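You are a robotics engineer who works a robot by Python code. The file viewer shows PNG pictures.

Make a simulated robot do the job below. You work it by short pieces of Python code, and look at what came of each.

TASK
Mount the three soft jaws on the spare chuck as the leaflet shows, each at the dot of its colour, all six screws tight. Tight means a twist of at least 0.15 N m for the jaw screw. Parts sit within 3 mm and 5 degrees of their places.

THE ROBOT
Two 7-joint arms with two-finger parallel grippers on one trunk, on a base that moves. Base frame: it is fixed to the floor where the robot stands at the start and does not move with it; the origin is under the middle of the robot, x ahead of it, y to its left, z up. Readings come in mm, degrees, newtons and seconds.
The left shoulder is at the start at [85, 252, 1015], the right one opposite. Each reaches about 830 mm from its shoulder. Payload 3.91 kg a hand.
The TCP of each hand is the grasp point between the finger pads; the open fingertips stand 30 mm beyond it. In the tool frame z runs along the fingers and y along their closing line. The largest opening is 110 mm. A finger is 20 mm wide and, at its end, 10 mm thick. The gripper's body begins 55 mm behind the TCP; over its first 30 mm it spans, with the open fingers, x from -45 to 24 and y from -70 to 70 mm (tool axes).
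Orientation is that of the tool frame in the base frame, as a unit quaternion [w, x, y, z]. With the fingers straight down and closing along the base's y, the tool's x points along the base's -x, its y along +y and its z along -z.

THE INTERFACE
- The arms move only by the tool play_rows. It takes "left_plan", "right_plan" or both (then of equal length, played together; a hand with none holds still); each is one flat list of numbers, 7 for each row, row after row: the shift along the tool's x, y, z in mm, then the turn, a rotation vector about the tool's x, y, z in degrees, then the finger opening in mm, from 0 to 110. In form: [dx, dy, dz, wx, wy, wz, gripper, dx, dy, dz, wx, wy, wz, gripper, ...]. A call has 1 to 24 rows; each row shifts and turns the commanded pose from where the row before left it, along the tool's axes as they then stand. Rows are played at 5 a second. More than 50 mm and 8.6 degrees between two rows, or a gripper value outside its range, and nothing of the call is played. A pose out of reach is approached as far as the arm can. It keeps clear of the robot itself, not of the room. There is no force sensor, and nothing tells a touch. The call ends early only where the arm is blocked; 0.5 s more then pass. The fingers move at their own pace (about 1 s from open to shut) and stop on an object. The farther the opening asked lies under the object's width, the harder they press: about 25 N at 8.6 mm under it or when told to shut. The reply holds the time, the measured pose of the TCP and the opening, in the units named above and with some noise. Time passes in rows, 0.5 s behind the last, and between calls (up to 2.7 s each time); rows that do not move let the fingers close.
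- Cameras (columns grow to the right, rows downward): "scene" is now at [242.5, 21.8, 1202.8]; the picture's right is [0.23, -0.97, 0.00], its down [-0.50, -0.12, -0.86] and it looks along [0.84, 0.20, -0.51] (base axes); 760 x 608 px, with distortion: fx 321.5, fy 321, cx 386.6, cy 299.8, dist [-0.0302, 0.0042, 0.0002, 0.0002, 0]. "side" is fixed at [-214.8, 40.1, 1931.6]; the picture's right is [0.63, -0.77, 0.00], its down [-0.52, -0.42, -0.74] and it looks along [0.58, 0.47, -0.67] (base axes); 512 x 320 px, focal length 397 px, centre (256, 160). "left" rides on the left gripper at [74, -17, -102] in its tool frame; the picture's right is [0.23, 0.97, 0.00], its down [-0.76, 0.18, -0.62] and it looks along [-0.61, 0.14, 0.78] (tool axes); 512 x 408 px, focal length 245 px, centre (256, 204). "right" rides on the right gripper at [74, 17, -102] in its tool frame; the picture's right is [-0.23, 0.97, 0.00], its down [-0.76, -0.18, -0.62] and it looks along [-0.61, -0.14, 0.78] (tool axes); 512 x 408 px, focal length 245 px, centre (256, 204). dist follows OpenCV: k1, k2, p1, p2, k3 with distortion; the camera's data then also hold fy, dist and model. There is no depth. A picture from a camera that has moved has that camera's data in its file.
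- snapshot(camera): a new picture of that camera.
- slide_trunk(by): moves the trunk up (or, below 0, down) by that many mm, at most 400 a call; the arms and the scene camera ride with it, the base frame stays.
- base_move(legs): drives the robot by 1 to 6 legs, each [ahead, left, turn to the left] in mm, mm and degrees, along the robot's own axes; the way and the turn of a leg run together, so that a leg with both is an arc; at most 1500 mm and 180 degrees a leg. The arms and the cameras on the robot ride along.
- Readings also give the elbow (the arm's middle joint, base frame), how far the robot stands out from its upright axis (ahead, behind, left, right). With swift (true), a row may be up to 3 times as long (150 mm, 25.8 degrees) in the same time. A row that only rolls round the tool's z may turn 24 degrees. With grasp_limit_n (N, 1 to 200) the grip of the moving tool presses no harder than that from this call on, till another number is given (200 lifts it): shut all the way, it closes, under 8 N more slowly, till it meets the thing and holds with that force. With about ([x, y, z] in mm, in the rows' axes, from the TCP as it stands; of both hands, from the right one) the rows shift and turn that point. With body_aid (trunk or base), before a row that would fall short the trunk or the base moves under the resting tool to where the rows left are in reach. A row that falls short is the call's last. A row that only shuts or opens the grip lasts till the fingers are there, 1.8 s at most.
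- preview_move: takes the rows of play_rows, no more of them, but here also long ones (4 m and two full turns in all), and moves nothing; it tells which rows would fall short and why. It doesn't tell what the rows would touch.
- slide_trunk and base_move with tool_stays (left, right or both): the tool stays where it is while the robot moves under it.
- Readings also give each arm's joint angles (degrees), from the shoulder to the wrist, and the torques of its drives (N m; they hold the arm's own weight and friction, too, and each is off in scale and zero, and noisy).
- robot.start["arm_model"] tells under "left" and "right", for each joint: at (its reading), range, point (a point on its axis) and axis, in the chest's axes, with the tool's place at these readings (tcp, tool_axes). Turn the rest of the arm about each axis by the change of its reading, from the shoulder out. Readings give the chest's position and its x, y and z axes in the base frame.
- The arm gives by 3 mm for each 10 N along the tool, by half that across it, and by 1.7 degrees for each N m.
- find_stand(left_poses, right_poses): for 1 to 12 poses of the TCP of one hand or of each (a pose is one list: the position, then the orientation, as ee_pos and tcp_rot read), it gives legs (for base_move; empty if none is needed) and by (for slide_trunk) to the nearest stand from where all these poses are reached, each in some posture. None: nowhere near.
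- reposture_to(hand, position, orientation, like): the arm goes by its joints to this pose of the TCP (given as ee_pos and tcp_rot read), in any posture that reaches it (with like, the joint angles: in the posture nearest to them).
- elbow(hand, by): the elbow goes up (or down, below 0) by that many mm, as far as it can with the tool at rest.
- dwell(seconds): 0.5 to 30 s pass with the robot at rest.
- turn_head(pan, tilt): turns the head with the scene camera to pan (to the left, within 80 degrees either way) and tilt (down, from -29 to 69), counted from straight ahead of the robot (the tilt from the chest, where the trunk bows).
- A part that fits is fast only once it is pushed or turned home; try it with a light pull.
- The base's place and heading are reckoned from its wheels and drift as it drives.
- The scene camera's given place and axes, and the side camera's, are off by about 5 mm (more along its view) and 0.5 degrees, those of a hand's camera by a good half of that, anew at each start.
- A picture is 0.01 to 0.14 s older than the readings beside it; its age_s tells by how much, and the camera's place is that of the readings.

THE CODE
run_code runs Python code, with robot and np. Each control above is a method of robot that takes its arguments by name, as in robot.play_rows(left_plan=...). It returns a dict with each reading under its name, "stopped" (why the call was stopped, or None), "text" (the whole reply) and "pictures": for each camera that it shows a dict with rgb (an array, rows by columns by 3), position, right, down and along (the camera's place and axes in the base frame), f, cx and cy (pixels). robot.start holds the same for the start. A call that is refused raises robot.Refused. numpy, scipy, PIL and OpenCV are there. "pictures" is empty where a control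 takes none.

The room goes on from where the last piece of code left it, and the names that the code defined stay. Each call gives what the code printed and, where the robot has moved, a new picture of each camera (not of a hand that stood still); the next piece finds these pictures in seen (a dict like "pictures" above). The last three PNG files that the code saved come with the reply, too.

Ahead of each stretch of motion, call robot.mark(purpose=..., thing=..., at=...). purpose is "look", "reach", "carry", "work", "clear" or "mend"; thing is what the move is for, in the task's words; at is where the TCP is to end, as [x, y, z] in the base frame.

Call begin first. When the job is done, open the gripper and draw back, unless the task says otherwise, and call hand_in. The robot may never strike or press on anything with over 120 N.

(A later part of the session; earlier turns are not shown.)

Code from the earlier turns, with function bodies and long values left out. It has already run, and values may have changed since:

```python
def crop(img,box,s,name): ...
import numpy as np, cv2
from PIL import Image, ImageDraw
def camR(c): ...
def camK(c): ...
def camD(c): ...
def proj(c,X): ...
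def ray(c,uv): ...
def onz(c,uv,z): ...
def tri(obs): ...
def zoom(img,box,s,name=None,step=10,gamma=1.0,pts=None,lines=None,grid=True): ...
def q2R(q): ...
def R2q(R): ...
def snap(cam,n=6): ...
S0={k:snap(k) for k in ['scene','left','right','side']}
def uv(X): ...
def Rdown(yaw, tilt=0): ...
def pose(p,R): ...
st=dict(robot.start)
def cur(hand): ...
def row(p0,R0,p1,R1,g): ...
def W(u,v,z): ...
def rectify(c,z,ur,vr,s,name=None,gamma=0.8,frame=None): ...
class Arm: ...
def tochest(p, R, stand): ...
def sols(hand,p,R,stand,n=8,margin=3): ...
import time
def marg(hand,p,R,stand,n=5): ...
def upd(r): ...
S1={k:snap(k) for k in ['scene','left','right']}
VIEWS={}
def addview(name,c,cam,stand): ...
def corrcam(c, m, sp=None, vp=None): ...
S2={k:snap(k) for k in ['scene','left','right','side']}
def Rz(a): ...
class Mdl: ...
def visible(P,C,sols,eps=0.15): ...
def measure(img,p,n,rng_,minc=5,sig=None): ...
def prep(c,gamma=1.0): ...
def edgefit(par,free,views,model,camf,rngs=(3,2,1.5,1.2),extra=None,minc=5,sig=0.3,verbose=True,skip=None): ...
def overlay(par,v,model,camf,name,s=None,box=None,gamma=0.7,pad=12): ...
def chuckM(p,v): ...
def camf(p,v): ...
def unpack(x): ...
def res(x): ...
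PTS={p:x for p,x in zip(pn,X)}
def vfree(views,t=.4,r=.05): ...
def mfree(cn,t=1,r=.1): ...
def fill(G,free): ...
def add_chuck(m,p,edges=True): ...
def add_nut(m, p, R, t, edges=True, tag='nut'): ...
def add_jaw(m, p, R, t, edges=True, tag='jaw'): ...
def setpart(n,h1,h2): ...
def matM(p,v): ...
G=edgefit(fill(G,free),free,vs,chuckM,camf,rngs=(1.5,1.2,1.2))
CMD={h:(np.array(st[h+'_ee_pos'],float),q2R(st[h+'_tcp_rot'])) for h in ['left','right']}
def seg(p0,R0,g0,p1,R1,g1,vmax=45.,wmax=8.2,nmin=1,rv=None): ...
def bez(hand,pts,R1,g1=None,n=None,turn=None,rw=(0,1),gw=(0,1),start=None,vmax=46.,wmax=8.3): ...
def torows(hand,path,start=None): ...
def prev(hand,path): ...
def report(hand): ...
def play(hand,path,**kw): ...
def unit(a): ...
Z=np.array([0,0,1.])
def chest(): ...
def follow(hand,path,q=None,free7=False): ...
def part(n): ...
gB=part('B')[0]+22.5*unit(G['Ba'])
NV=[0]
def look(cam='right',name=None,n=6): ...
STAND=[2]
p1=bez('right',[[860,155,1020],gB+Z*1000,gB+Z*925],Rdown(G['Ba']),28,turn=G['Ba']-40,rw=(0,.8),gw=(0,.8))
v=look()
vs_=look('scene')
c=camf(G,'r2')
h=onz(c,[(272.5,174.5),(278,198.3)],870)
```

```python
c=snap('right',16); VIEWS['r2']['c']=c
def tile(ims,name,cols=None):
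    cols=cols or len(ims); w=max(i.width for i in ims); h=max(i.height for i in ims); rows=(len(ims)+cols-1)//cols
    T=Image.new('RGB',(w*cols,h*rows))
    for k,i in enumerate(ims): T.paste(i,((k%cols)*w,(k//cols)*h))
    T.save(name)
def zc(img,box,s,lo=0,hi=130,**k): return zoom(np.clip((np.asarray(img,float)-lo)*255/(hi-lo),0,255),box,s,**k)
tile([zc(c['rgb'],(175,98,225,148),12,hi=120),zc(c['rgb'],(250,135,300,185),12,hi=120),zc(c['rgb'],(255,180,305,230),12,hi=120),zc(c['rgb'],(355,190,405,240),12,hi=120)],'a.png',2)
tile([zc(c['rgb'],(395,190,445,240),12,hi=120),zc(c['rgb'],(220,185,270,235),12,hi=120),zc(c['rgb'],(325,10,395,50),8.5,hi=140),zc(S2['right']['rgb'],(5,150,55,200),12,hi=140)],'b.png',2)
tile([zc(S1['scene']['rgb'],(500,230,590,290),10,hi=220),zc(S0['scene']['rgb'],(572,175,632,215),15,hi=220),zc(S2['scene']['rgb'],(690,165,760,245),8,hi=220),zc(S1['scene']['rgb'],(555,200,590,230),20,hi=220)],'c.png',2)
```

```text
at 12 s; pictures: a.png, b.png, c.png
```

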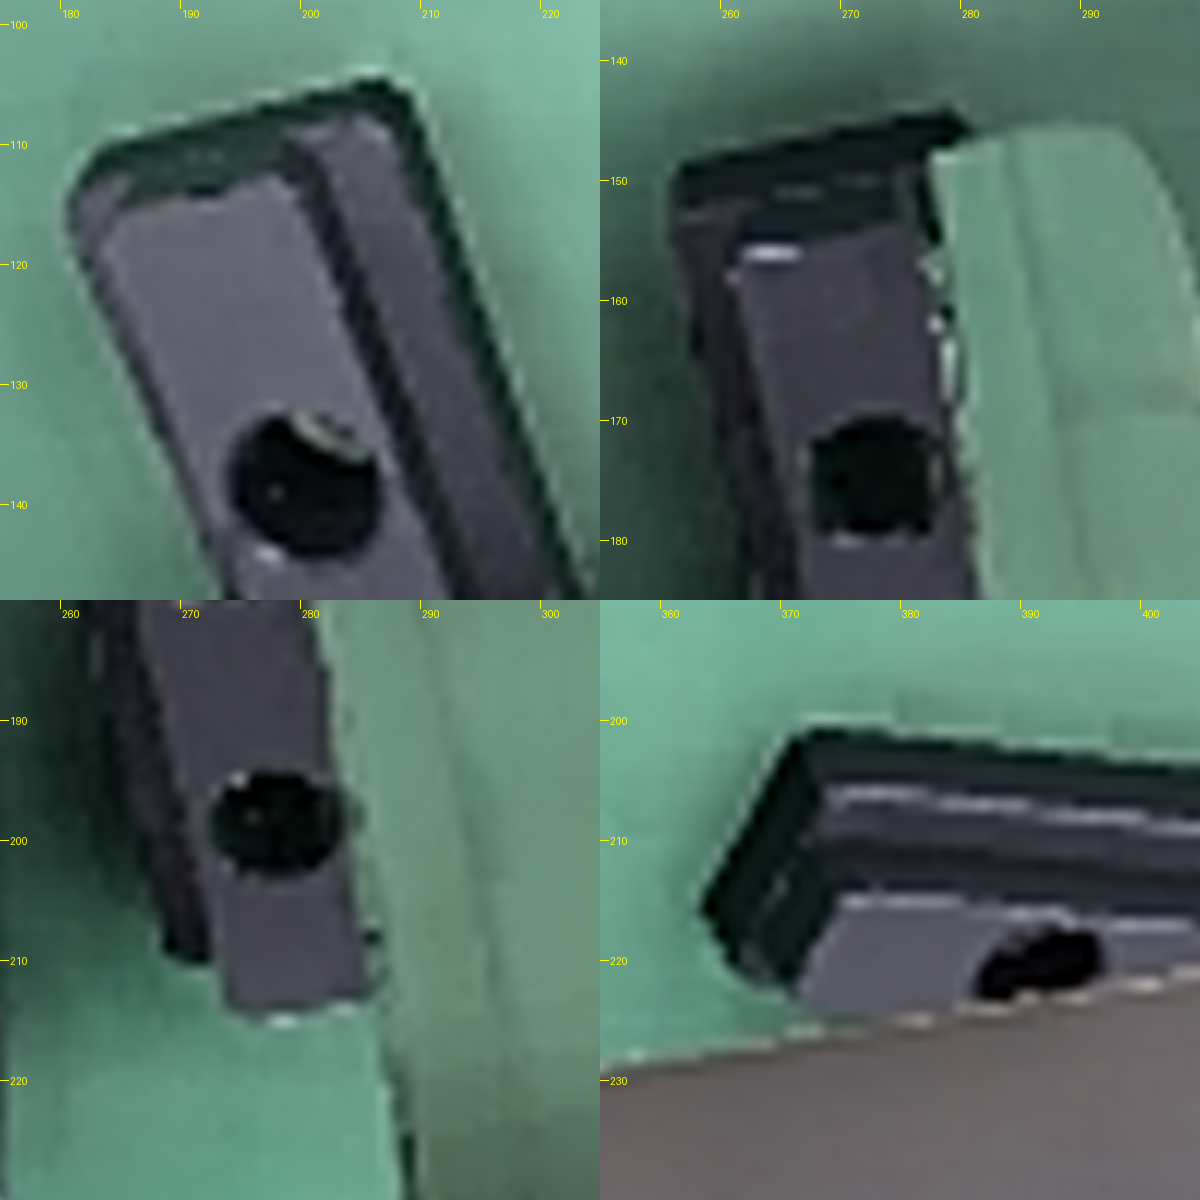

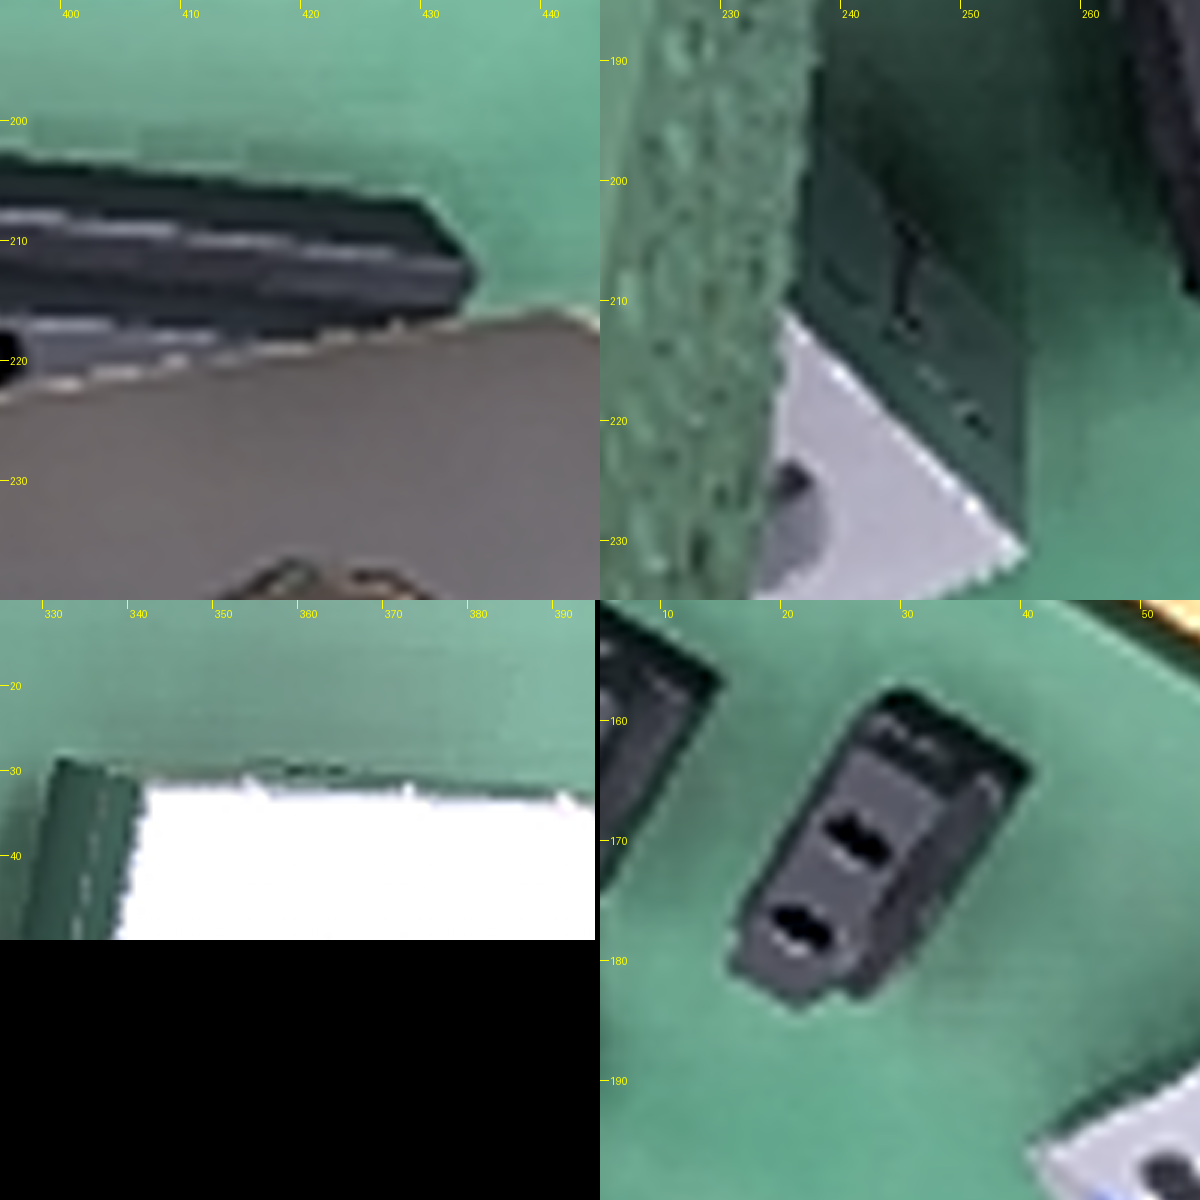

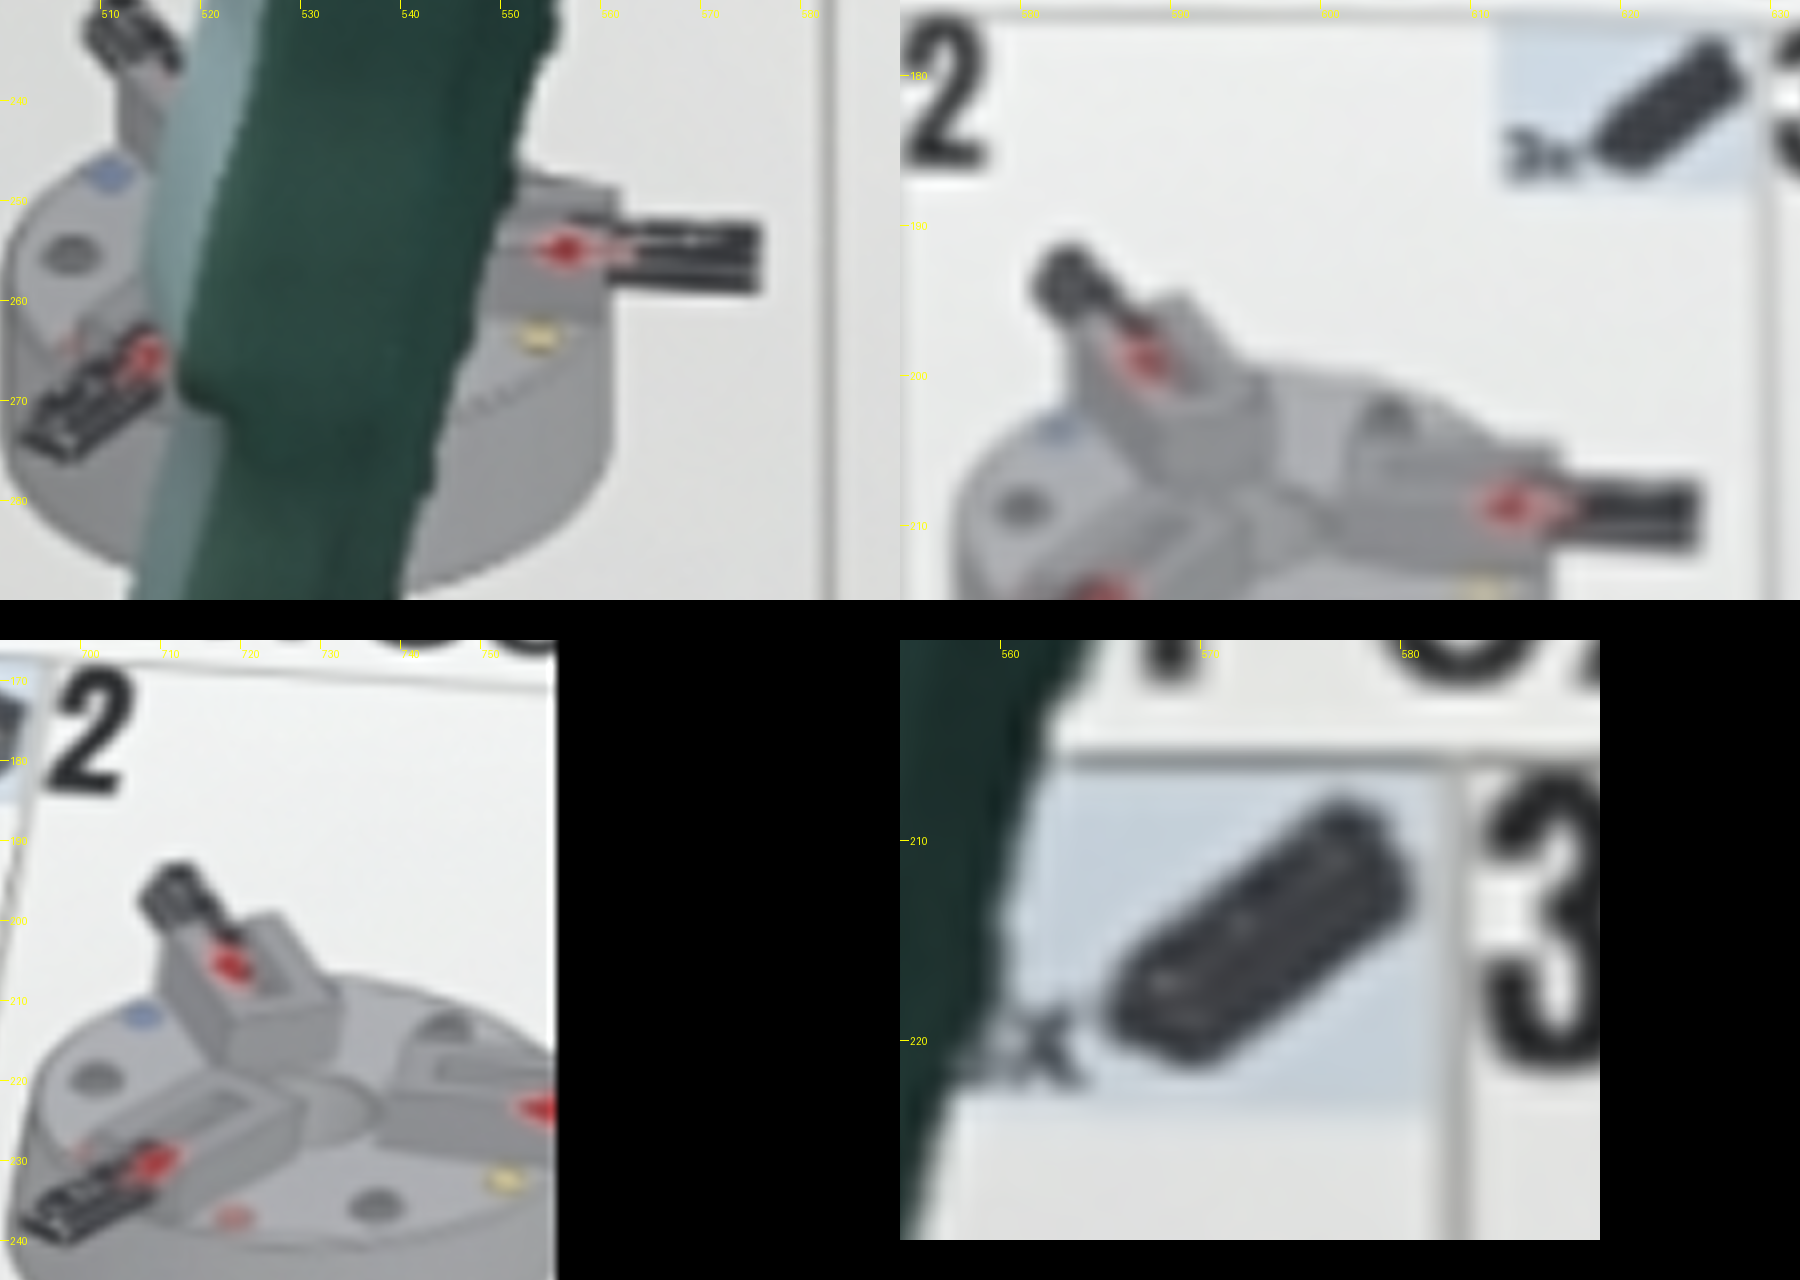

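```python
def gripmask(v,grow=1.5):
    w=VIEWS[v]; c=w['c']; cam=w['cam']; mk=np.zeros(c['rgb'].shape[:2],np.uint8)
    poly=np.array([(0,340),(36,330),(72,264),(115,258),(446,211),(505,280),(512,280),(512,408),(0,408)],float)
    if cam=='left': poly[:,0]=511-poly[:,0]
    cv2.fillPoly(mk,[poly.astype(np.int32)],1)
    tc=toolcam(G,cam); g=w['gap']/2
    for sgn in (-1,1):
        for (t,z0,z1,hw) in [(10.5,0,30.5,10.3),(17,-45,12,10.5),(22,-60,-42,14)]:
            B=np.array([(x,sgn*y,z) for x in(-hw,hw) for y in (g-.3,g+t) for z in (z0,z1)])
            cv2.fillConvexPoly(mk,cv2.convexHull(proj(tc,B).round().astype(np.int32)),1)
    k=int(2*grow+1); return cv2.dilate(mk,np.ones((k,k),np.uint8))>0
def toolcam(p,cam):
    s_=1 if cam=='right' else -1
    al=np.array([-0.6076,-0.1420*s_,0.7815]); ri=np.array([-0.2275*s_,0.9738,0.]); al/=np.linalg.norm(al); ri-=al*(ri@al); ri/=np.linalg.norm(ri)
    c=dict(position=np.array([74.,17.*s_,-102.]),right=ri,down=np.cross(al,ri),along=al,f=245.1,cx=256.,cy=204.)
    return corrcam(c,[p['m'+cam+str(i)] for i in range(6)])
VIEWS['right2'].update(gap=110.,tcp=(np.array([505.8,202.35,1133.3]),Rdown(75.55))); VIEWS['left1']['gap']=110.; VIEWS['right1']['gap']=110.
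for v in ['right2','r1','r2','left1','right1']: VIEWS[v]['mask']=gripmask(v)
for v in ['right2','r1','r2']:
    c=VIEWS[v]['c']; p,R=VIEWS[v]['tcp']; print(v,R.T@(c['position']-p),(camR(c)@R).round(3).tolist())
def add_jaw(m,p,R,t,edges=True,tag='jaw'):
    # origin: underside of the body, midway between the holes; +x toward the nose
    m.frame(R,t); m.cur=tag; a,b,c,d,w,h1,h2=[p[k] for k in ['ja','jb','jc','jd','jw','jh1','jh2']]
    m.prism([(-a,-w),(c,-w),(d,0),(c,w),(-a,w)],0,h1); m.box(-a,b,-w,w,0,h2)
    if not edges: return
    for g in (-1,1):
        m.line([-a,g*w,0],[c,g*w,0],10); m.line([-a,g*w,h2],[b,g*w,h2],12,.08); m.line([b,g*w,h1],[c,g*w,h1],3,.25)
        for z in (0,h1): m.line([c,g*w,z],[d,0,z],4,.2)
        m.line([-a,g*w,0],[-a,g*w,h2],5,.15); m.line([c,g*w,0],[c,g*w,h1],3,.25); m.line([b,g*w,h1],[b,g*w,h2],2,.35)
        m.circ([g*p['hp']/2,0,h2],p['jr'],14); m.line([-a,g*7,0],[-a,g*w,0],2,.3)
    m.line([-a,-w,h2],[-a,w,h2],8); m.line([b,-w,h2],[b,w,h2],8); m.line([b,-w,h1],[b,w,h1],6); m.line([d,0,0],[d,0,h1],3,.25)
    m.circ([p['jdx'],0,h1+.2],p['jdr'],12)
def add_mat(m,p):
    m.frame(Rz(p['ma']),[p['mx'],p['my'],p['matz']]); m.cur='mat'; L,Wd=p['mL'],p['mW']
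    m.box(0,L,0,Wd,-p['mt'],0)
    for z in (0,-p['mt']):
        m.line([0,0,z],[0,Wd,z],20,.03); m.line([0,0,z],[L,0,z],14,.03); m.line([0,Wd,z],[L,Wd,z],14,.03)
    m.line([L,0,0],[L,50,0],5)
    # screw holder
    m.cur='holder'; a,b,c,d,h=[p[k] for k in ['ha','hb','hc','hd','hh']]; m.box(a,b,c,d,0,h)
    for z in (0,h): m.line([a,c,z],[a,d,z],16,.04); m.line([a,c,z],[b,c,z],3,.2); m.line([a,d,z],[b,d,z],3,.2)
    for y in (c,d): m.line([a,y,0],[a,y,h],2,.3)
    m.line([b,c,h],[b,d,h],12)
ONMAT={}
def allM(p,v):
    m=Mdl(); add_chuck(m,p); add_mat(m,p)
    for n in ('ABC' if v in('scene0','scene1','left1','right1','scene2','right2','r1') else 'AEC'): add_nut(m,p,Rz(p[n+'a']),[p[n+'x'],p[n+'y'],p['mz']],tag=n)
    for n in 'YLD': add_jaw(m,p,Rz(p[n+'a']),[p[n+'x'],p[n+'y'],p['jz']],tag=n)
    return m.done()
d=PTS['matBR']-PTS['matFR']
G.update(Ex=981.,Ey=164.5,Ea=14.,jz=859.,jh1=12.5,jh2=20.5,jc=37.5,jd=46.5,mx=PTS['matFR'][0],my=PTS['matFR'][1],ma=15.1,mL=250.,mW=341.5,matz=852.,mt=5.,ha=200.,hb=232.,hc=62.,hd=318.,hh=20.)
fill(G,vfree(['r1','r2','s3']))
I=[overlay(G,v,allM,camf,n,box=b) for v,n,b in [('scene2','a.png',(298,226,502,324)),('left1','b.png',(170,150,360,260)),('r2','c.png',(0,0,512,260))]]
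```

```text
right2 [  75.2    18.73 -102.3 ] [[-0.229, 0.973, -0.001], [-0.761, -0.18, -0.623], [-0.607, -0.142, 0.782]]
r1 [  73.61   16.69 -101.69] [[-0.227, 0.974, 0.0], [-0.761, -0.178, -0.623], [-0.607, -0.142, 0.782]]
r2 [  73.73   18.44 -102.7 ] [[-0.229, 0.973, -0.003], [-0.76, -0.181, -0.624], [-0.608, -0.14, 0.781]]
at 12 s; pictures: a.png, b.png, c.png
```

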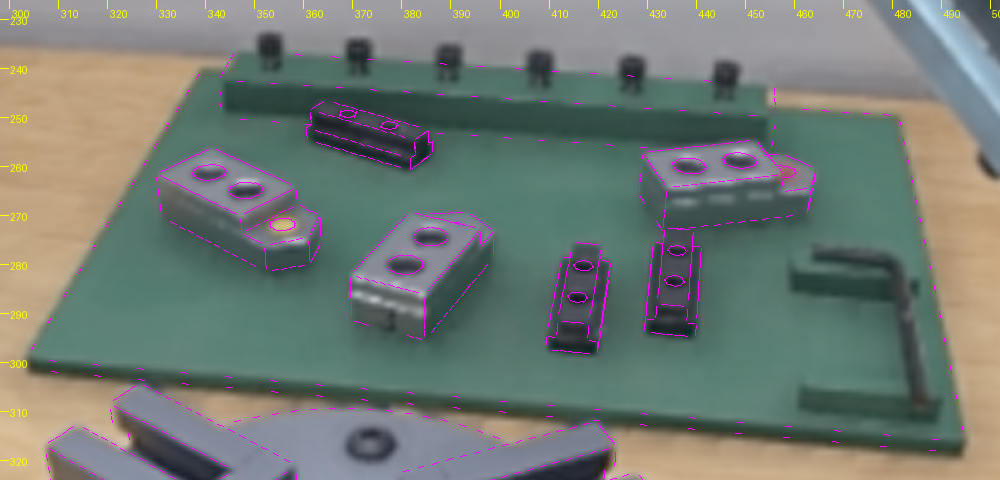

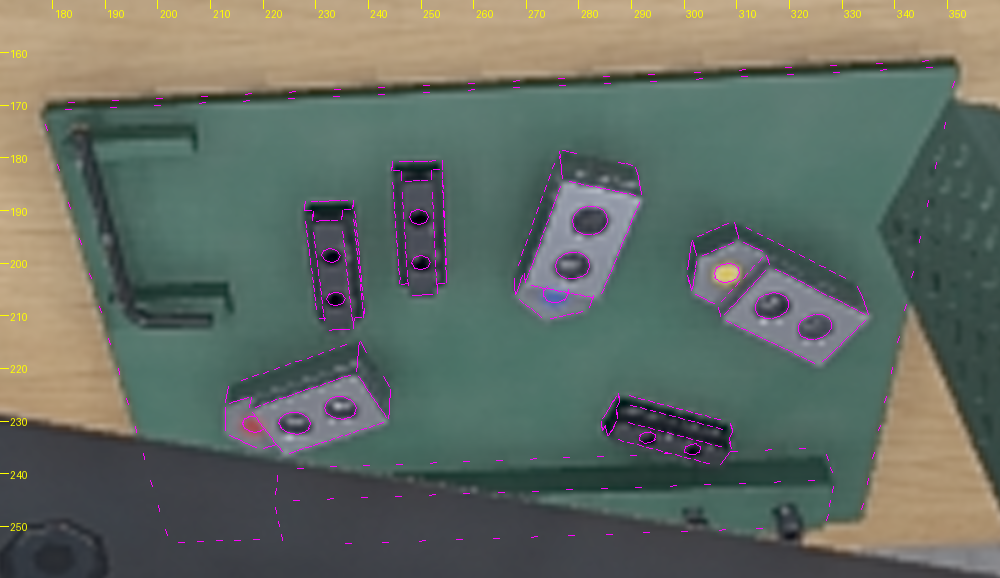

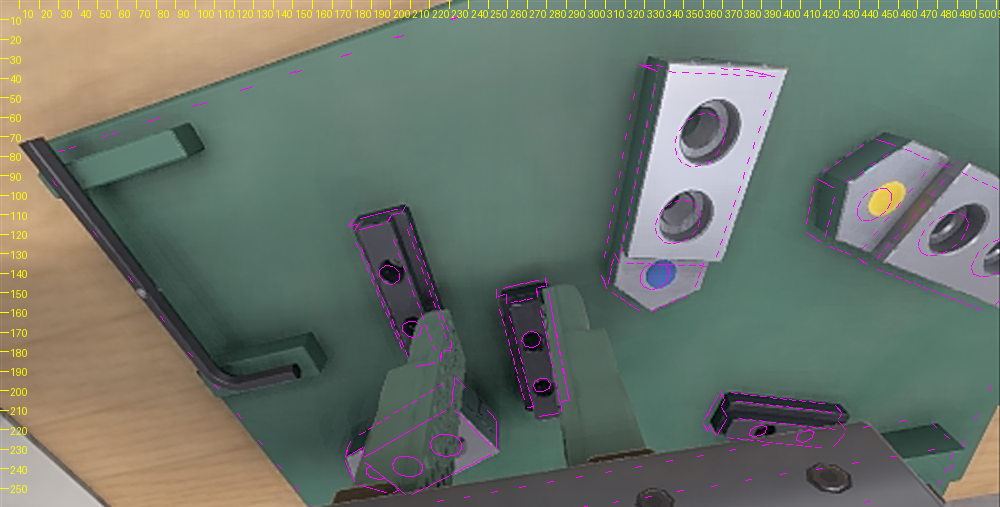

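```python
from scipy.optimize import least_squares
def ptfit(G,v,pairs,keys,sg):
    def res(x):
        p=dict(G); p.update(zip(keys,x)); X=np.array([f(p) for f,_ in pairs])
        return np.r_[((proj(camf(p,v),X)-np.array([u_ for _,u_ in pairs]))/.5).ravel(),(x-x0)/sg]
    x0=np.array([G[k] for k in keys]); s=least_squares(res,x0); G.update(zip(keys,s.x)); print(dict(zip(keys,s.x.round(2))),np.abs(s.fun).max())
def pp(n,x,y,z): return lambda p: np.array([p[n+'x'],p[n+'y'],p['jz' if n in 'YLD' else 'mz']])+Rz(p[n+'a'])@np.array([x,y,z])
ptfit(G,'r2',[(pp('L',-11,0,20.5),(363.5,67.3)),(pp('L',11,0,20.5),(351.3,110.3)),(pp('L',31.8,0,12.5),(338.3,140)),(pp('Y',31.8,0,12.5),(453.8,101.3)),(pp('Y',11,0,20.5),(490.7,116.7)),(pp('C',-11,0,13.3),(200.4,138.4)),(pp('C',11,0,13.3),(211.5,167)),(pp('A',-11,0,13.3),(391.5,220.5))],['_r2_%d'%i for i in range(6)],np.array([3,3,3,.2,.2,.2]))
h=onz(camf(G,'r2'),[(272.5,174.5),(278,198.3)],870); G['Ex'],G['Ey']=h.mean(0)[:2]
G.update(matz=856.,mx=G['mx']-4.5,my=G['my']-1,ha=203.,hh=16.,mL=247,mW=339)
vs=['scene1','left1','scene2','right2','r1','r2','s3']
VIEWS['s3']['mask']=np.zeros((608,760),bool); VIEWS['s3']['mask'][:273,402:438]=True; VIEWS['s3']['mask'][:236]=True
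VIEWS['s3']['mask'][263:273,412:424]=False
free={k:(None,2) for k in 'mz jz na nb fw fh tw nh hp nr ja jb jc jd jw jh1 jh2 jr jdx jdr mx my ma mL mW matz mt ha hb hc hd hh'.split()}
free.update({k:(None,3) for k in 'cx cy cz ca r0 r1 w H s rs sw hl hf dr dt dR R1 Rb'.split()})
free.update({n+k:(None,3) for n in 'ABCEYLD' for k in 'xya'})
free.update(vfree(vs,.6,.06))
for cn,sg in [('scene',[3,3,5,.3,.3,.3]),('right',[1.7,1.7,3,.2,.2,.2]),('left',[1.7,1.7,3,.2,.2,.2])]:
    for i in range(6): free['m%s%d'%(cn,i)]=(0,sg[i])
for i in range(3): free['st1_%d'%i]=(None,3)
t0=time.time()
G=edgefit(fill(G,free),free,vs,allM,camf,rngs=(3,2,1.5,1.2),minc=3,verbose=2); print(time.time()-t0)
I=[overlay(G,v,allM,camf,n,box=b) for v,n,b in [('scene2','a.png',(298,226,502,324)),('r2','b.png',(150,80,320,240)),('r2','c.png',(290,15,512,240))]]
```

```text
{'_r2_0': np.float64(-1.17), '_r2_1': np.float64(0.64), '_r2_2': np.float64(3.53), '_r2_3': np.float64(-0.02), '_r2_4': np.float64(0.0), '_r2_5': np.float64(-0.02)} 2.2125437085158524
n {'scene1': 1194, 'left1': 1172, 'scene2': 1183, 'right2': 939, 'r1': 516, 'r2': 409, 's3': 1127} med|r|px 0.13
mz=857.48(0.91), jz=859.07(0.92), na=27.79(0.18), nb=27.47(0.26), fw=9.43(0.06), fh=6.17(0.16), tw=5.68(0.06), nh=13.52(0.14), hp=21.99(0.14), nr=3.47(0.09), ja=26.12(0.11), jb=24.09(0.12), jc=37.21(0.20), jd=46.21(0.22), jw=15.03(0.05), jh1=13.44(0.20), jh2=21.26(0.19), jr=6.66(0.06), jdx=31.82(0.15), jdr=4.94(0.07), mx=909.50(0.65), my=-3.98(0.65), ma=15.07(0.10), mL=249.39(0.79), mW=339.90(0.60), matz=855.56(0.91), mt=7.80(0.18), ha=202.65(0.46), hb=235.44(0.74), hc=64.95(0.40), hd=316.42(0.63), hh=17.28(0.24), cx=709.58(0.65), cy=140.22(0.61), cz=902.41(0.91), ca=15.72(0.10), r0=26.23(0.06), r1=86.09(0.15), w=17.98(0.04), H=21.96(0.08), s=6.03(0.04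), rs=37.95(0.11), sw=11.46(0.17), hl=12.91(0.31), hf=3.80(0.19), dr=68.24(0.13), dt=29.08(0.08), dR=5.85(0.04), R1=83.27(0.15), Rb=22.81(0.08), Ax=1016.30(0.87), Ay=274.66(0.86), Aa=82.57(0.36), Bx=928.74(0.72), By=144.71(0.69), Ba=13.63(0.27), Cx=953.98(0.71), Cy=114.71(0.69), Ca=13.97(0.23), Ex=981.29(0.76), Ey=163.58(0.74), Ea=13.07(0.38), Yx=927.73(0.82), Yy=295.81(0.81), Ya=-108.14(0.18), Lx=910.33(0.72), Ly=203.46(0.71), La=-1.94(0.16), Dx=1021.65(0.77), Dy=118.89(0.75), Da=-54.05(0.36), _scene1_0=-0.26(0.57), _scene1_1=0.23(0.47), _scene1_2=-0.04(0.54), _scene1_3=-0.00(0.04), _scene1_4=-0.01(0.05), _scene1_5=-0.01(0.05), _left1_0=-0.19(0.58), _left1_1=0.05(0.58), _left1_2=0.19(0.59), _left1_3=0.01(0.06), _left1_4=-0.01(0.06), _left1_5=0.01(0.06), _scene2_0=0.04(0.43), _scene2_1=-0.20(0.41), _scene2_2=-0.00(0.44), _scene2_3=-0.01(0.04), _scene2_4=-0.00(0.04), _scene2_5=0.01(0.04), _right2_0=-0.30(0.50), _right2_1=0.20(0.47), _right2_2=-0.04(0.47), _right2_3=-0.03(0.05), _right2_4=-0.02(0.04), _right2_5=-0.02(0.04), _r1_0=0.45(0.39), _r1_1=0.02(0.38), _r1_2=-1.00(0.38), _r1_3=0.03(0.05), _r1_4=-0.02(0.04), _r1_5=-0.01(0.04), _r2_0=-0.30(0.48), _r2_1=-0.24(0.43), _r2_2=1.07(0.46), _r2_3=-0.00(0.05), _r2_4=0.05(0.05), _r2_5=0.04(0.04), _s3_0=0.08(0.43), _s3_1=-0.16(0.41), _s3_2=0.07(0.44), _s3_3=0.00(0.04), _s3_4=-0.00(0.04), _s3_5=-0.01(0.04), mscene0=-3.43(0.82), mscene1=-3.43(0.86), mscene2=1.96(1.06), mscene3=-0.14(0.05), mscene4=-0.28(0.08), mscene5=-0.07(0.07), mright0=-1.20(0.69), mright1=-0.12(0.78), mright2=0.73(0.92), mright3=-0.04(0.05), mright4=0.10(0.07), mright5=0.08(0.08), mleft0=-1.53(1.08), mleft1=0.36(1.01), mleft2=4.68(1.28), mleft3=0.11(0.08), mleft4=-0.13(0.09), mleft5=0.11(0.10), st1_0=5.92(0.83), st1_1=6.86(1.06), st1_2=-1.43(0.07)
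85.16207122802734
at 12 s; pictures: a.png, b.png, c.png
```

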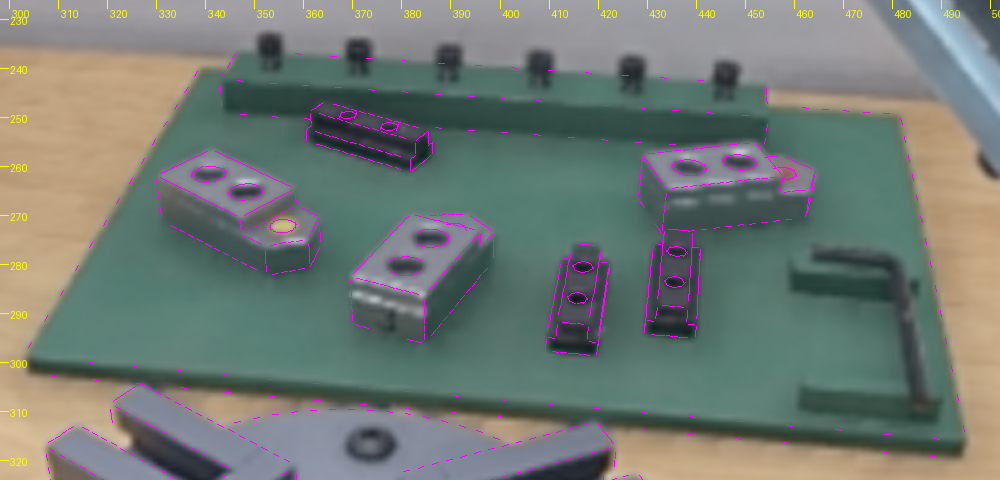

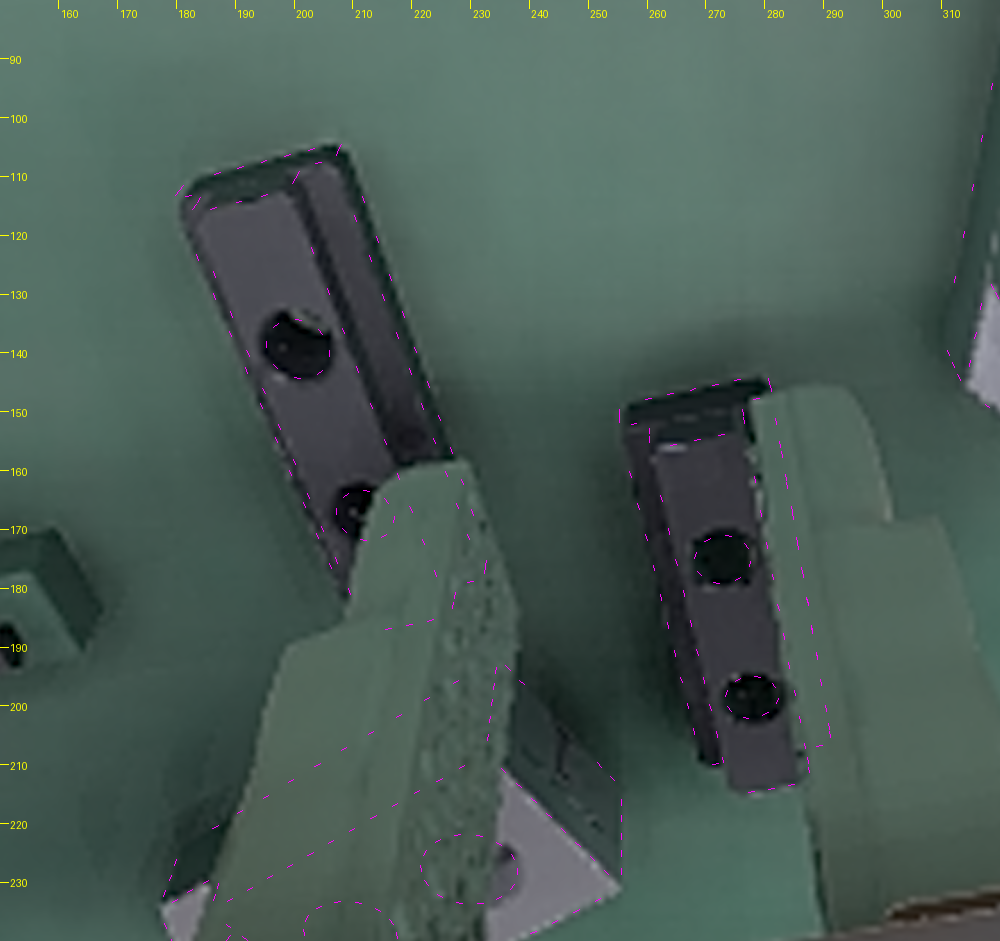

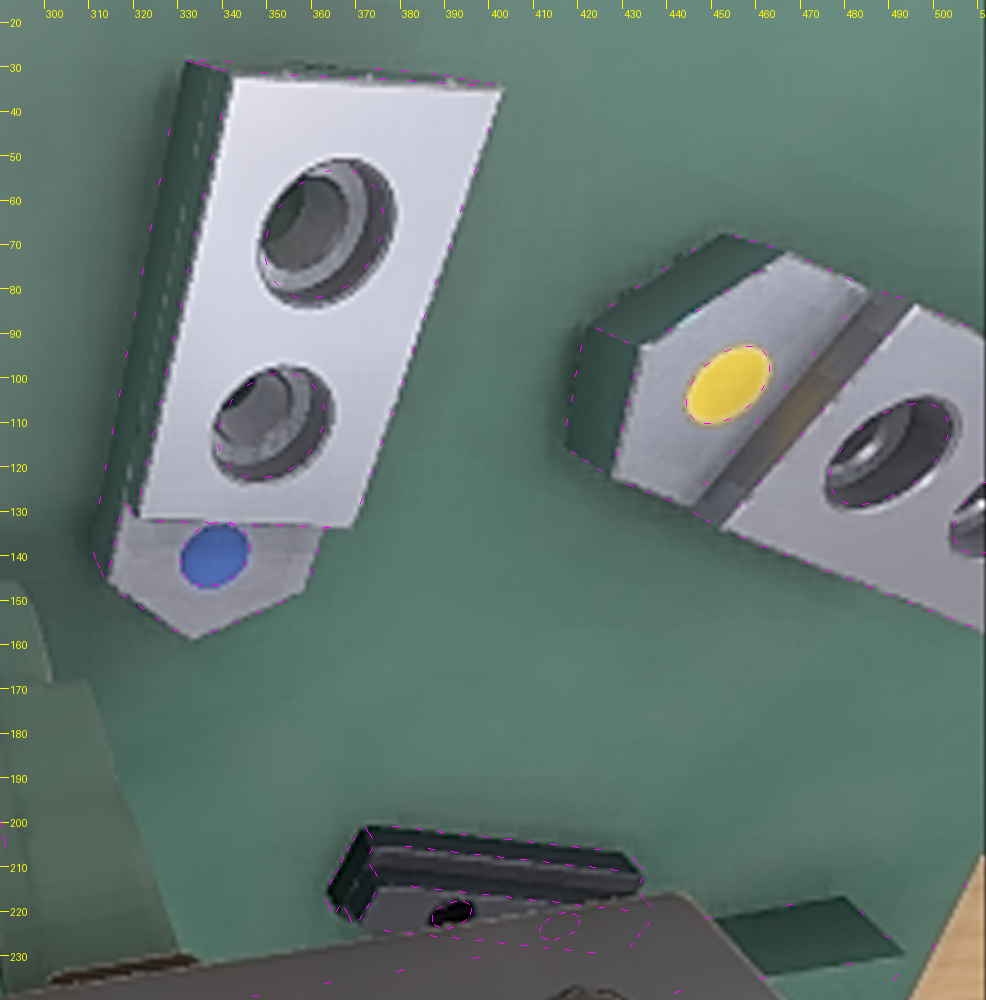

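```python
def fingerlines(g):
    L=[]
    for s_ in (-1,1):
        y=s_*g/2; y2=s_*(g/2+10)
        L+=[[(10,y,-40),(10,y,30),(-10,y,30),(-10,y,-40)],[(10,y,30),(10,y2,30),(10,y2,10)]]
    return L
tc=toolcam(G,'right')
ims=[]
for v,b in [('right2',(110,120,400,260)),('r1',(110,120,400,260)),('r2',(110,120,400,260))]:
    ims.append(zoom(VIEWS[v]['c']['rgb'],b,4.5,gamma=.7,lines=[proj(tc,l) for l in fingerlines(VIEWS[v]['gap'])]))
ims[0].save('a.png');ims[1].save('b.png');ims[2].save('c.png')
```

```text
at 12 s; pictures: a.png, b.png, c.png
```

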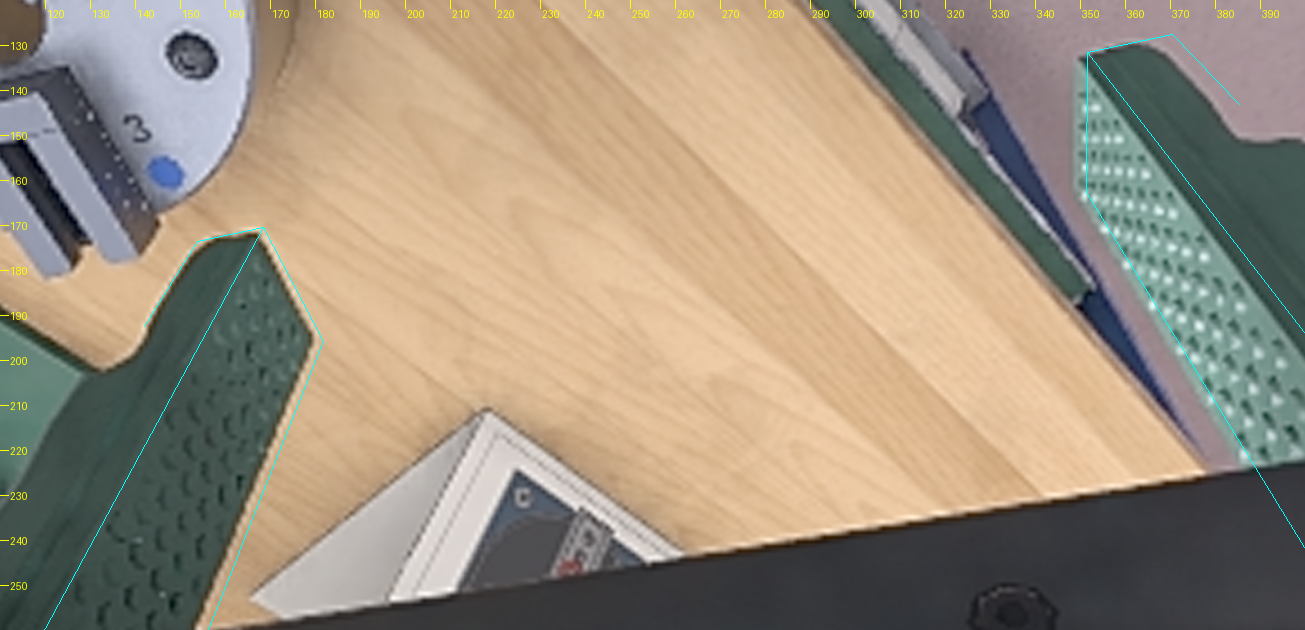

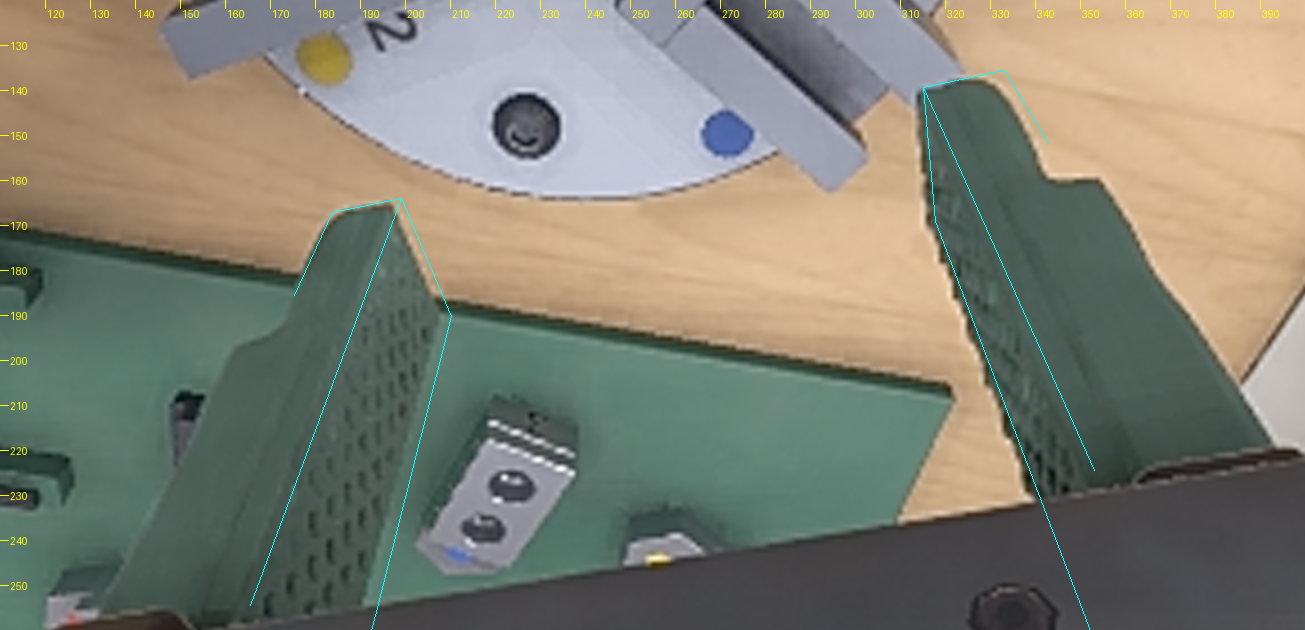

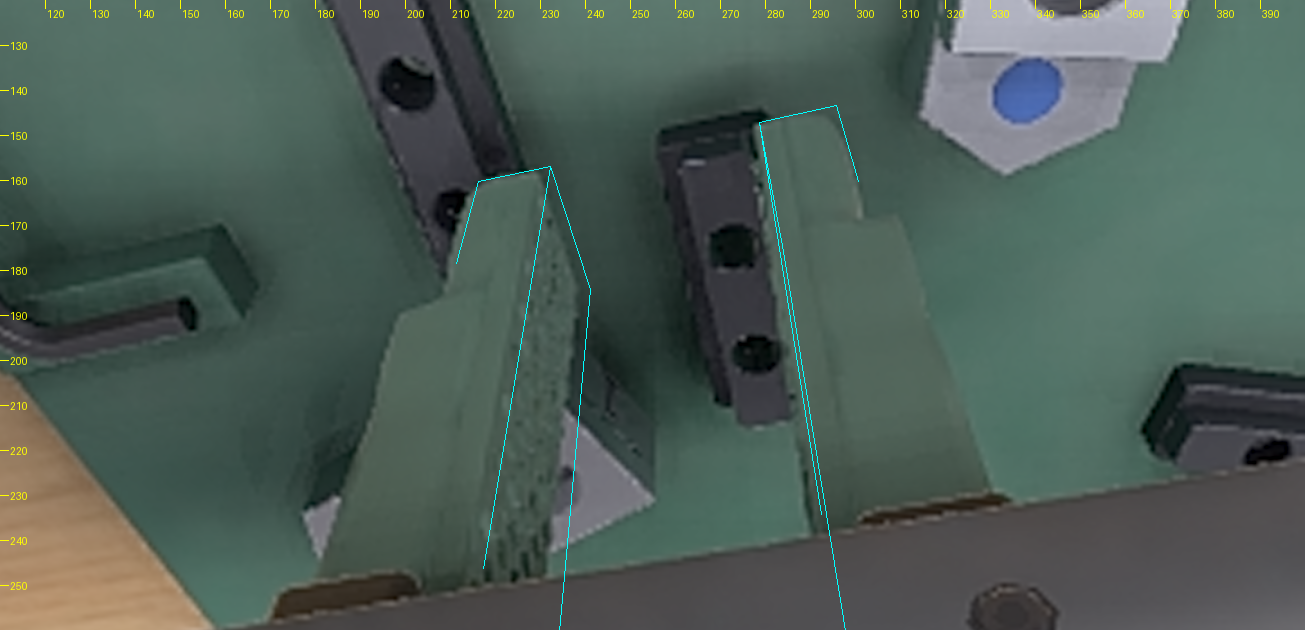

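```python
src=open('lib2.py').read()
a=src.index('        def res(x):\n            p=setp(x); r=[]'); b=src.index('        def pri(x):')
src=src[:a]+'''        def res(x,j=None,cache=None):
            p=setp(x); r=[]; k=None if j is None else names[j]
            for v,(idx,q,n,w) in meas.items():
                if k is not None and k not in cache[v][2] and k not in cache[v][3]: r.append(cache[v][0]); continue
                if k is None:
                    pm=Rec(p); P_=model(pm,v).P[idx]; pc_=Rec(p); c_=camf(pc_,v)
                else:
                    P_=model(p,v).P[idx] if k in cache[v][2] else cache[v][1]; c_=camf(p,v)
                r.append(np.sum((proj(c_,P_)-q)*n,1)*w/sig)
                if k is None and cache is not None: cache[v]=(r[-1],P_,pm.used,pc_.used)
            return np.concatenate(r)
'''+src[b:]
src=src.replace("r=res(x); q=pri(x); J=","cache={}; r=res(x,None,cache); q=pri(x); J=").replace("(res(x+d)-r)","(res(x+d,j,cache)-r)")
src='''
class Rec(dict):
    def __init__(s,d): super().__init__(d); s.used=set()
    def __getitem__(s,k): s.used.add(k); return dict.__getitem__(s,k)
    def get(s,k,d=None): s.used.add(k); return dict.get(s,k,d)
'''+src
open('lib2.py','w').write(src); exec(src)
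def add_fingers(m,p,g,R=np.eye(3),t=np.zeros(3),edges=True):
    m.frame(R,t); m.cur='finger'; fx,ft=p['fx'],p['ft']
    for s_ in (-1,1):
        y=s_*(g/2+p['fo']); m.box(-fx,fx,y,y+s_*9,-45,ft)
        if edges:
            m.line([-fx,y,ft-3],[-fx,y,-18],14,.02); m.line([-fx,y,ft],[fx,y,ft],8,.15); m.line([fx,y+s_*1,ft],[fx,y+s_*6,ft],4,.1)
def camf(p,v):
    w=VIEWS[v]
    if w.get('tool'): c=toolcam(p,w['cam']); c['rgb']=w['c']['rgb']; return c
    g=lambda pre:np.array([p.get(pre+str(i),0.) for i in range(6)])
    sp=g('st%d_'%(0 if w['cam']=='side' else w['stand']))[:3] if w['stand']!=2 or w['cam']=='side' else None
    return corrcam(w['c'],g('m'+w['cam']),sp,g('_'+v+'_'))
def toolview(v):
    w=VIEWS[v]; VIEWS['T'+v]=dict(c=w['c'],cam=w['cam'],tool=True,gap=w['gap']); return 'T'+v
def allM2(p,v):
    if VIEWS[v].get('tool'): m=Mdl(); add_fingers(m,p,VIEWS[v]['gap']); return m.done()
    return allM(p,v)
G.update(fx=10.,ft=30.,fo=0.); G['mright0']=0.
tv=[toolview(v) for v in ['right2','r1','r2']]
VIEWS['right0']['gap']=110.1; tv.append(toolview('right0'))
fr={k:(None,2) for k in ['mright0','mright1','mright2']}; fr.update(fx=(10,.3),fo=(0,.5))
Gt=edgefit(G,fr,tv,allM2,camf,rngs=(2,1.5,1.2),minc=3)
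for k in fr: G[k]=Gt[k]
free.update(fx=(10,.3),ft=(30,.2),fo=(0,.5))
for k in free:
    if free[k][0] is None and not k.startswith('st'): free[k]=(None,5)
t0=time.time()
G=edgefit(G,free,vs+tv,allM2,camf,rngs=(3,2,1.5,1.2),minc=3,verbose=2); print(time.time()-t0)
tile([overlay(G,v,allM2,camf,None,box=(110,120,400,250),s=4.2) for v in tv[:3]],'a.png',1)
```

```text
n {'Tright2': 52, 'Tr1': 52, 'Tr2': 31, 'Tright0': 52} med|r|px 0.16
mright0=0.11(0.03), mright1=0.32(0.09), mright2=-1.73(0.35), fx=9.72(0.06), fo=0.70(0.10)
n {'scene1': 1194, 'left1': 1173, 'scene2': 1182, 'right2': 939, 'r1': 516, 'r2': 409, 's3': 1127, 'Tright2': 52, 'Tr1': 52, 'Tr2': 31, 'Tright0': 52} med|r|px 0.14
mz=859.36(0.70), jz=860.92(0.71), na=27.78(0.18), nb=27.52(0.26), fw=9.43(0.06), fh=6.18(0.17), tw=5.68(0.06), nh=13.54(0.14), hp=21.94(0.14), nr=3.48(0.09), ja=26.16(0.11), jb=24.05(0.13), jc=37.18(0.20), jd=46.19(0.22), jw=15.04(0.05), jh1=13.48(0.20), jh2=21.30(0.19), jr=6.70(0.06), jdx=31.79(0.15), jdr=4.95(0.07), mx=908.28(0.58), my=-3.27(0.51), ma=15.10(0.07), mL=250.01(0.86), mW=340.22(0.65), matz=857.36(0.70), mt=7.79(0.18), ha=202.95(0.50), hb=236.19(0.82), hc=65.18(0.41), hd=316.69(0.70), hh=17.22(0.25), cx=708.08(0.38), cy=140.76(0.36), cz=904.37(0.65), ca=15.77(0.06), r0=26.24(0.06), r1=86.12(0.16), w=17.98(0.04), H=21.97(0.08), s=6.03(0.04), rs=37.96(0.11), sw=11.46(0.17), hl=12.90(0.31), hf=3.80(0.19), dr=68.26(0.13), dt=29.09(0.08), dR=5.85(0.04), R1=83.30(0.15), Rb=22.82(0.08), Ax=1014.99(0.75), Ay=275.60(0.55), Aa=82.60(0.35), Bx=927.37(0.61), By=145.50(0.42), Ba=13.68(0.26), Cx=952.66(0.63), Cy=115.51(0.43), Ca=14.01(0.22), Ex=979.95(0.68), Ey=164.42(0.45), Ea=13.08(0.38), Yx=926.32(0.61), Yy=296.68(0.50), Ya=-108.12(0.17), Lx=909.01(0.56), Ly=204.28(0.42), La=-1.88(0.14), Dx=1020.42(0.73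), Dy=119.71(0.48), Da=-54.01(0.35), _scene1_0=-0.15(0.57), _scene1_1=0.13(0.46), _scene1_2=-0.02(0.54), _scene1_3=-0.00(0.04), _scene1_4=-0.01(0.05), _scene1_5=-0.01(0.05), _left1_0=-0.14(0.57), _left1_1=0.05(0.57), _left1_2=0.09(0.59), _left1_3=0.01(0.06), _left1_4=-0.02(0.06), _left1_5=0.01(0.06), _scene2_0=-0.03(0.43), _scene2_1=-0.17(0.41), _scene2_2=-0.03(0.44), _scene2_3=-0.00(0.04), _scene2_4=-0.00(0.04), _scene2_5=0.01(0.04), _right2_0=-0.05(0.47), _right2_1=0.64(0.41), _right2_2=0.24(0.47), _right2_3=-0.01(0.04), _right2_4=-0.02(0.04), _right2_5=-0.00(0.04), _r1_0=0.30(0.36), _r1_1=-0.01(0.37), _r1_2=-0.94(0.37), _r1_3=0.03(0.05), _r1_4=-0.02(0.04), _r1_5=0.01(0.04), _r2_0=-0.76(0.43), _r2_1=-0.47(0.41), _r2_2=1.09(0.49), _r2_3=-0.01(0.05), _r2_4=0.06(0.05), _r2_5=0.05(0.04), _s3_0=0.01(0.43), _s3_1=-0.13(0.41), _s3_2=0.05(0.44), _s3_3=0.00(0.04), _s3_4=0.00(0.04), _s3_5=-0.01(0.04), mscene0=-4.12(0.66), mscene1=-4.33(0.62), mscene2=-0.21(0.77), mscene3=-0.15(0.05), mscene4=-0.24(0.06), mscene5=-0.05(0.05), mright0=-0.05(0.16), mright1=0.25(0.20), mright2=-1.68(0.37), mright3=-0.02(0.05), mright4=0.04(0.06), mright5=0.08(0.04), mleft0=-1.11(0.99), mleft1=0.38(0.88), mleft2=2.21(0.95), mleft3=0.13(0.08), mleft4=-0.19(0.09), mleft5=0.13(0.09), st1_0=5.99(0.80), st1_1=7.07(1.07), st1_2=-1.45(0.07), fx=9.71(0.07), ft=30.03(0.20), fo=0.69(0.10)
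48.52629637718201
at 12 s; pictures: a.png
```

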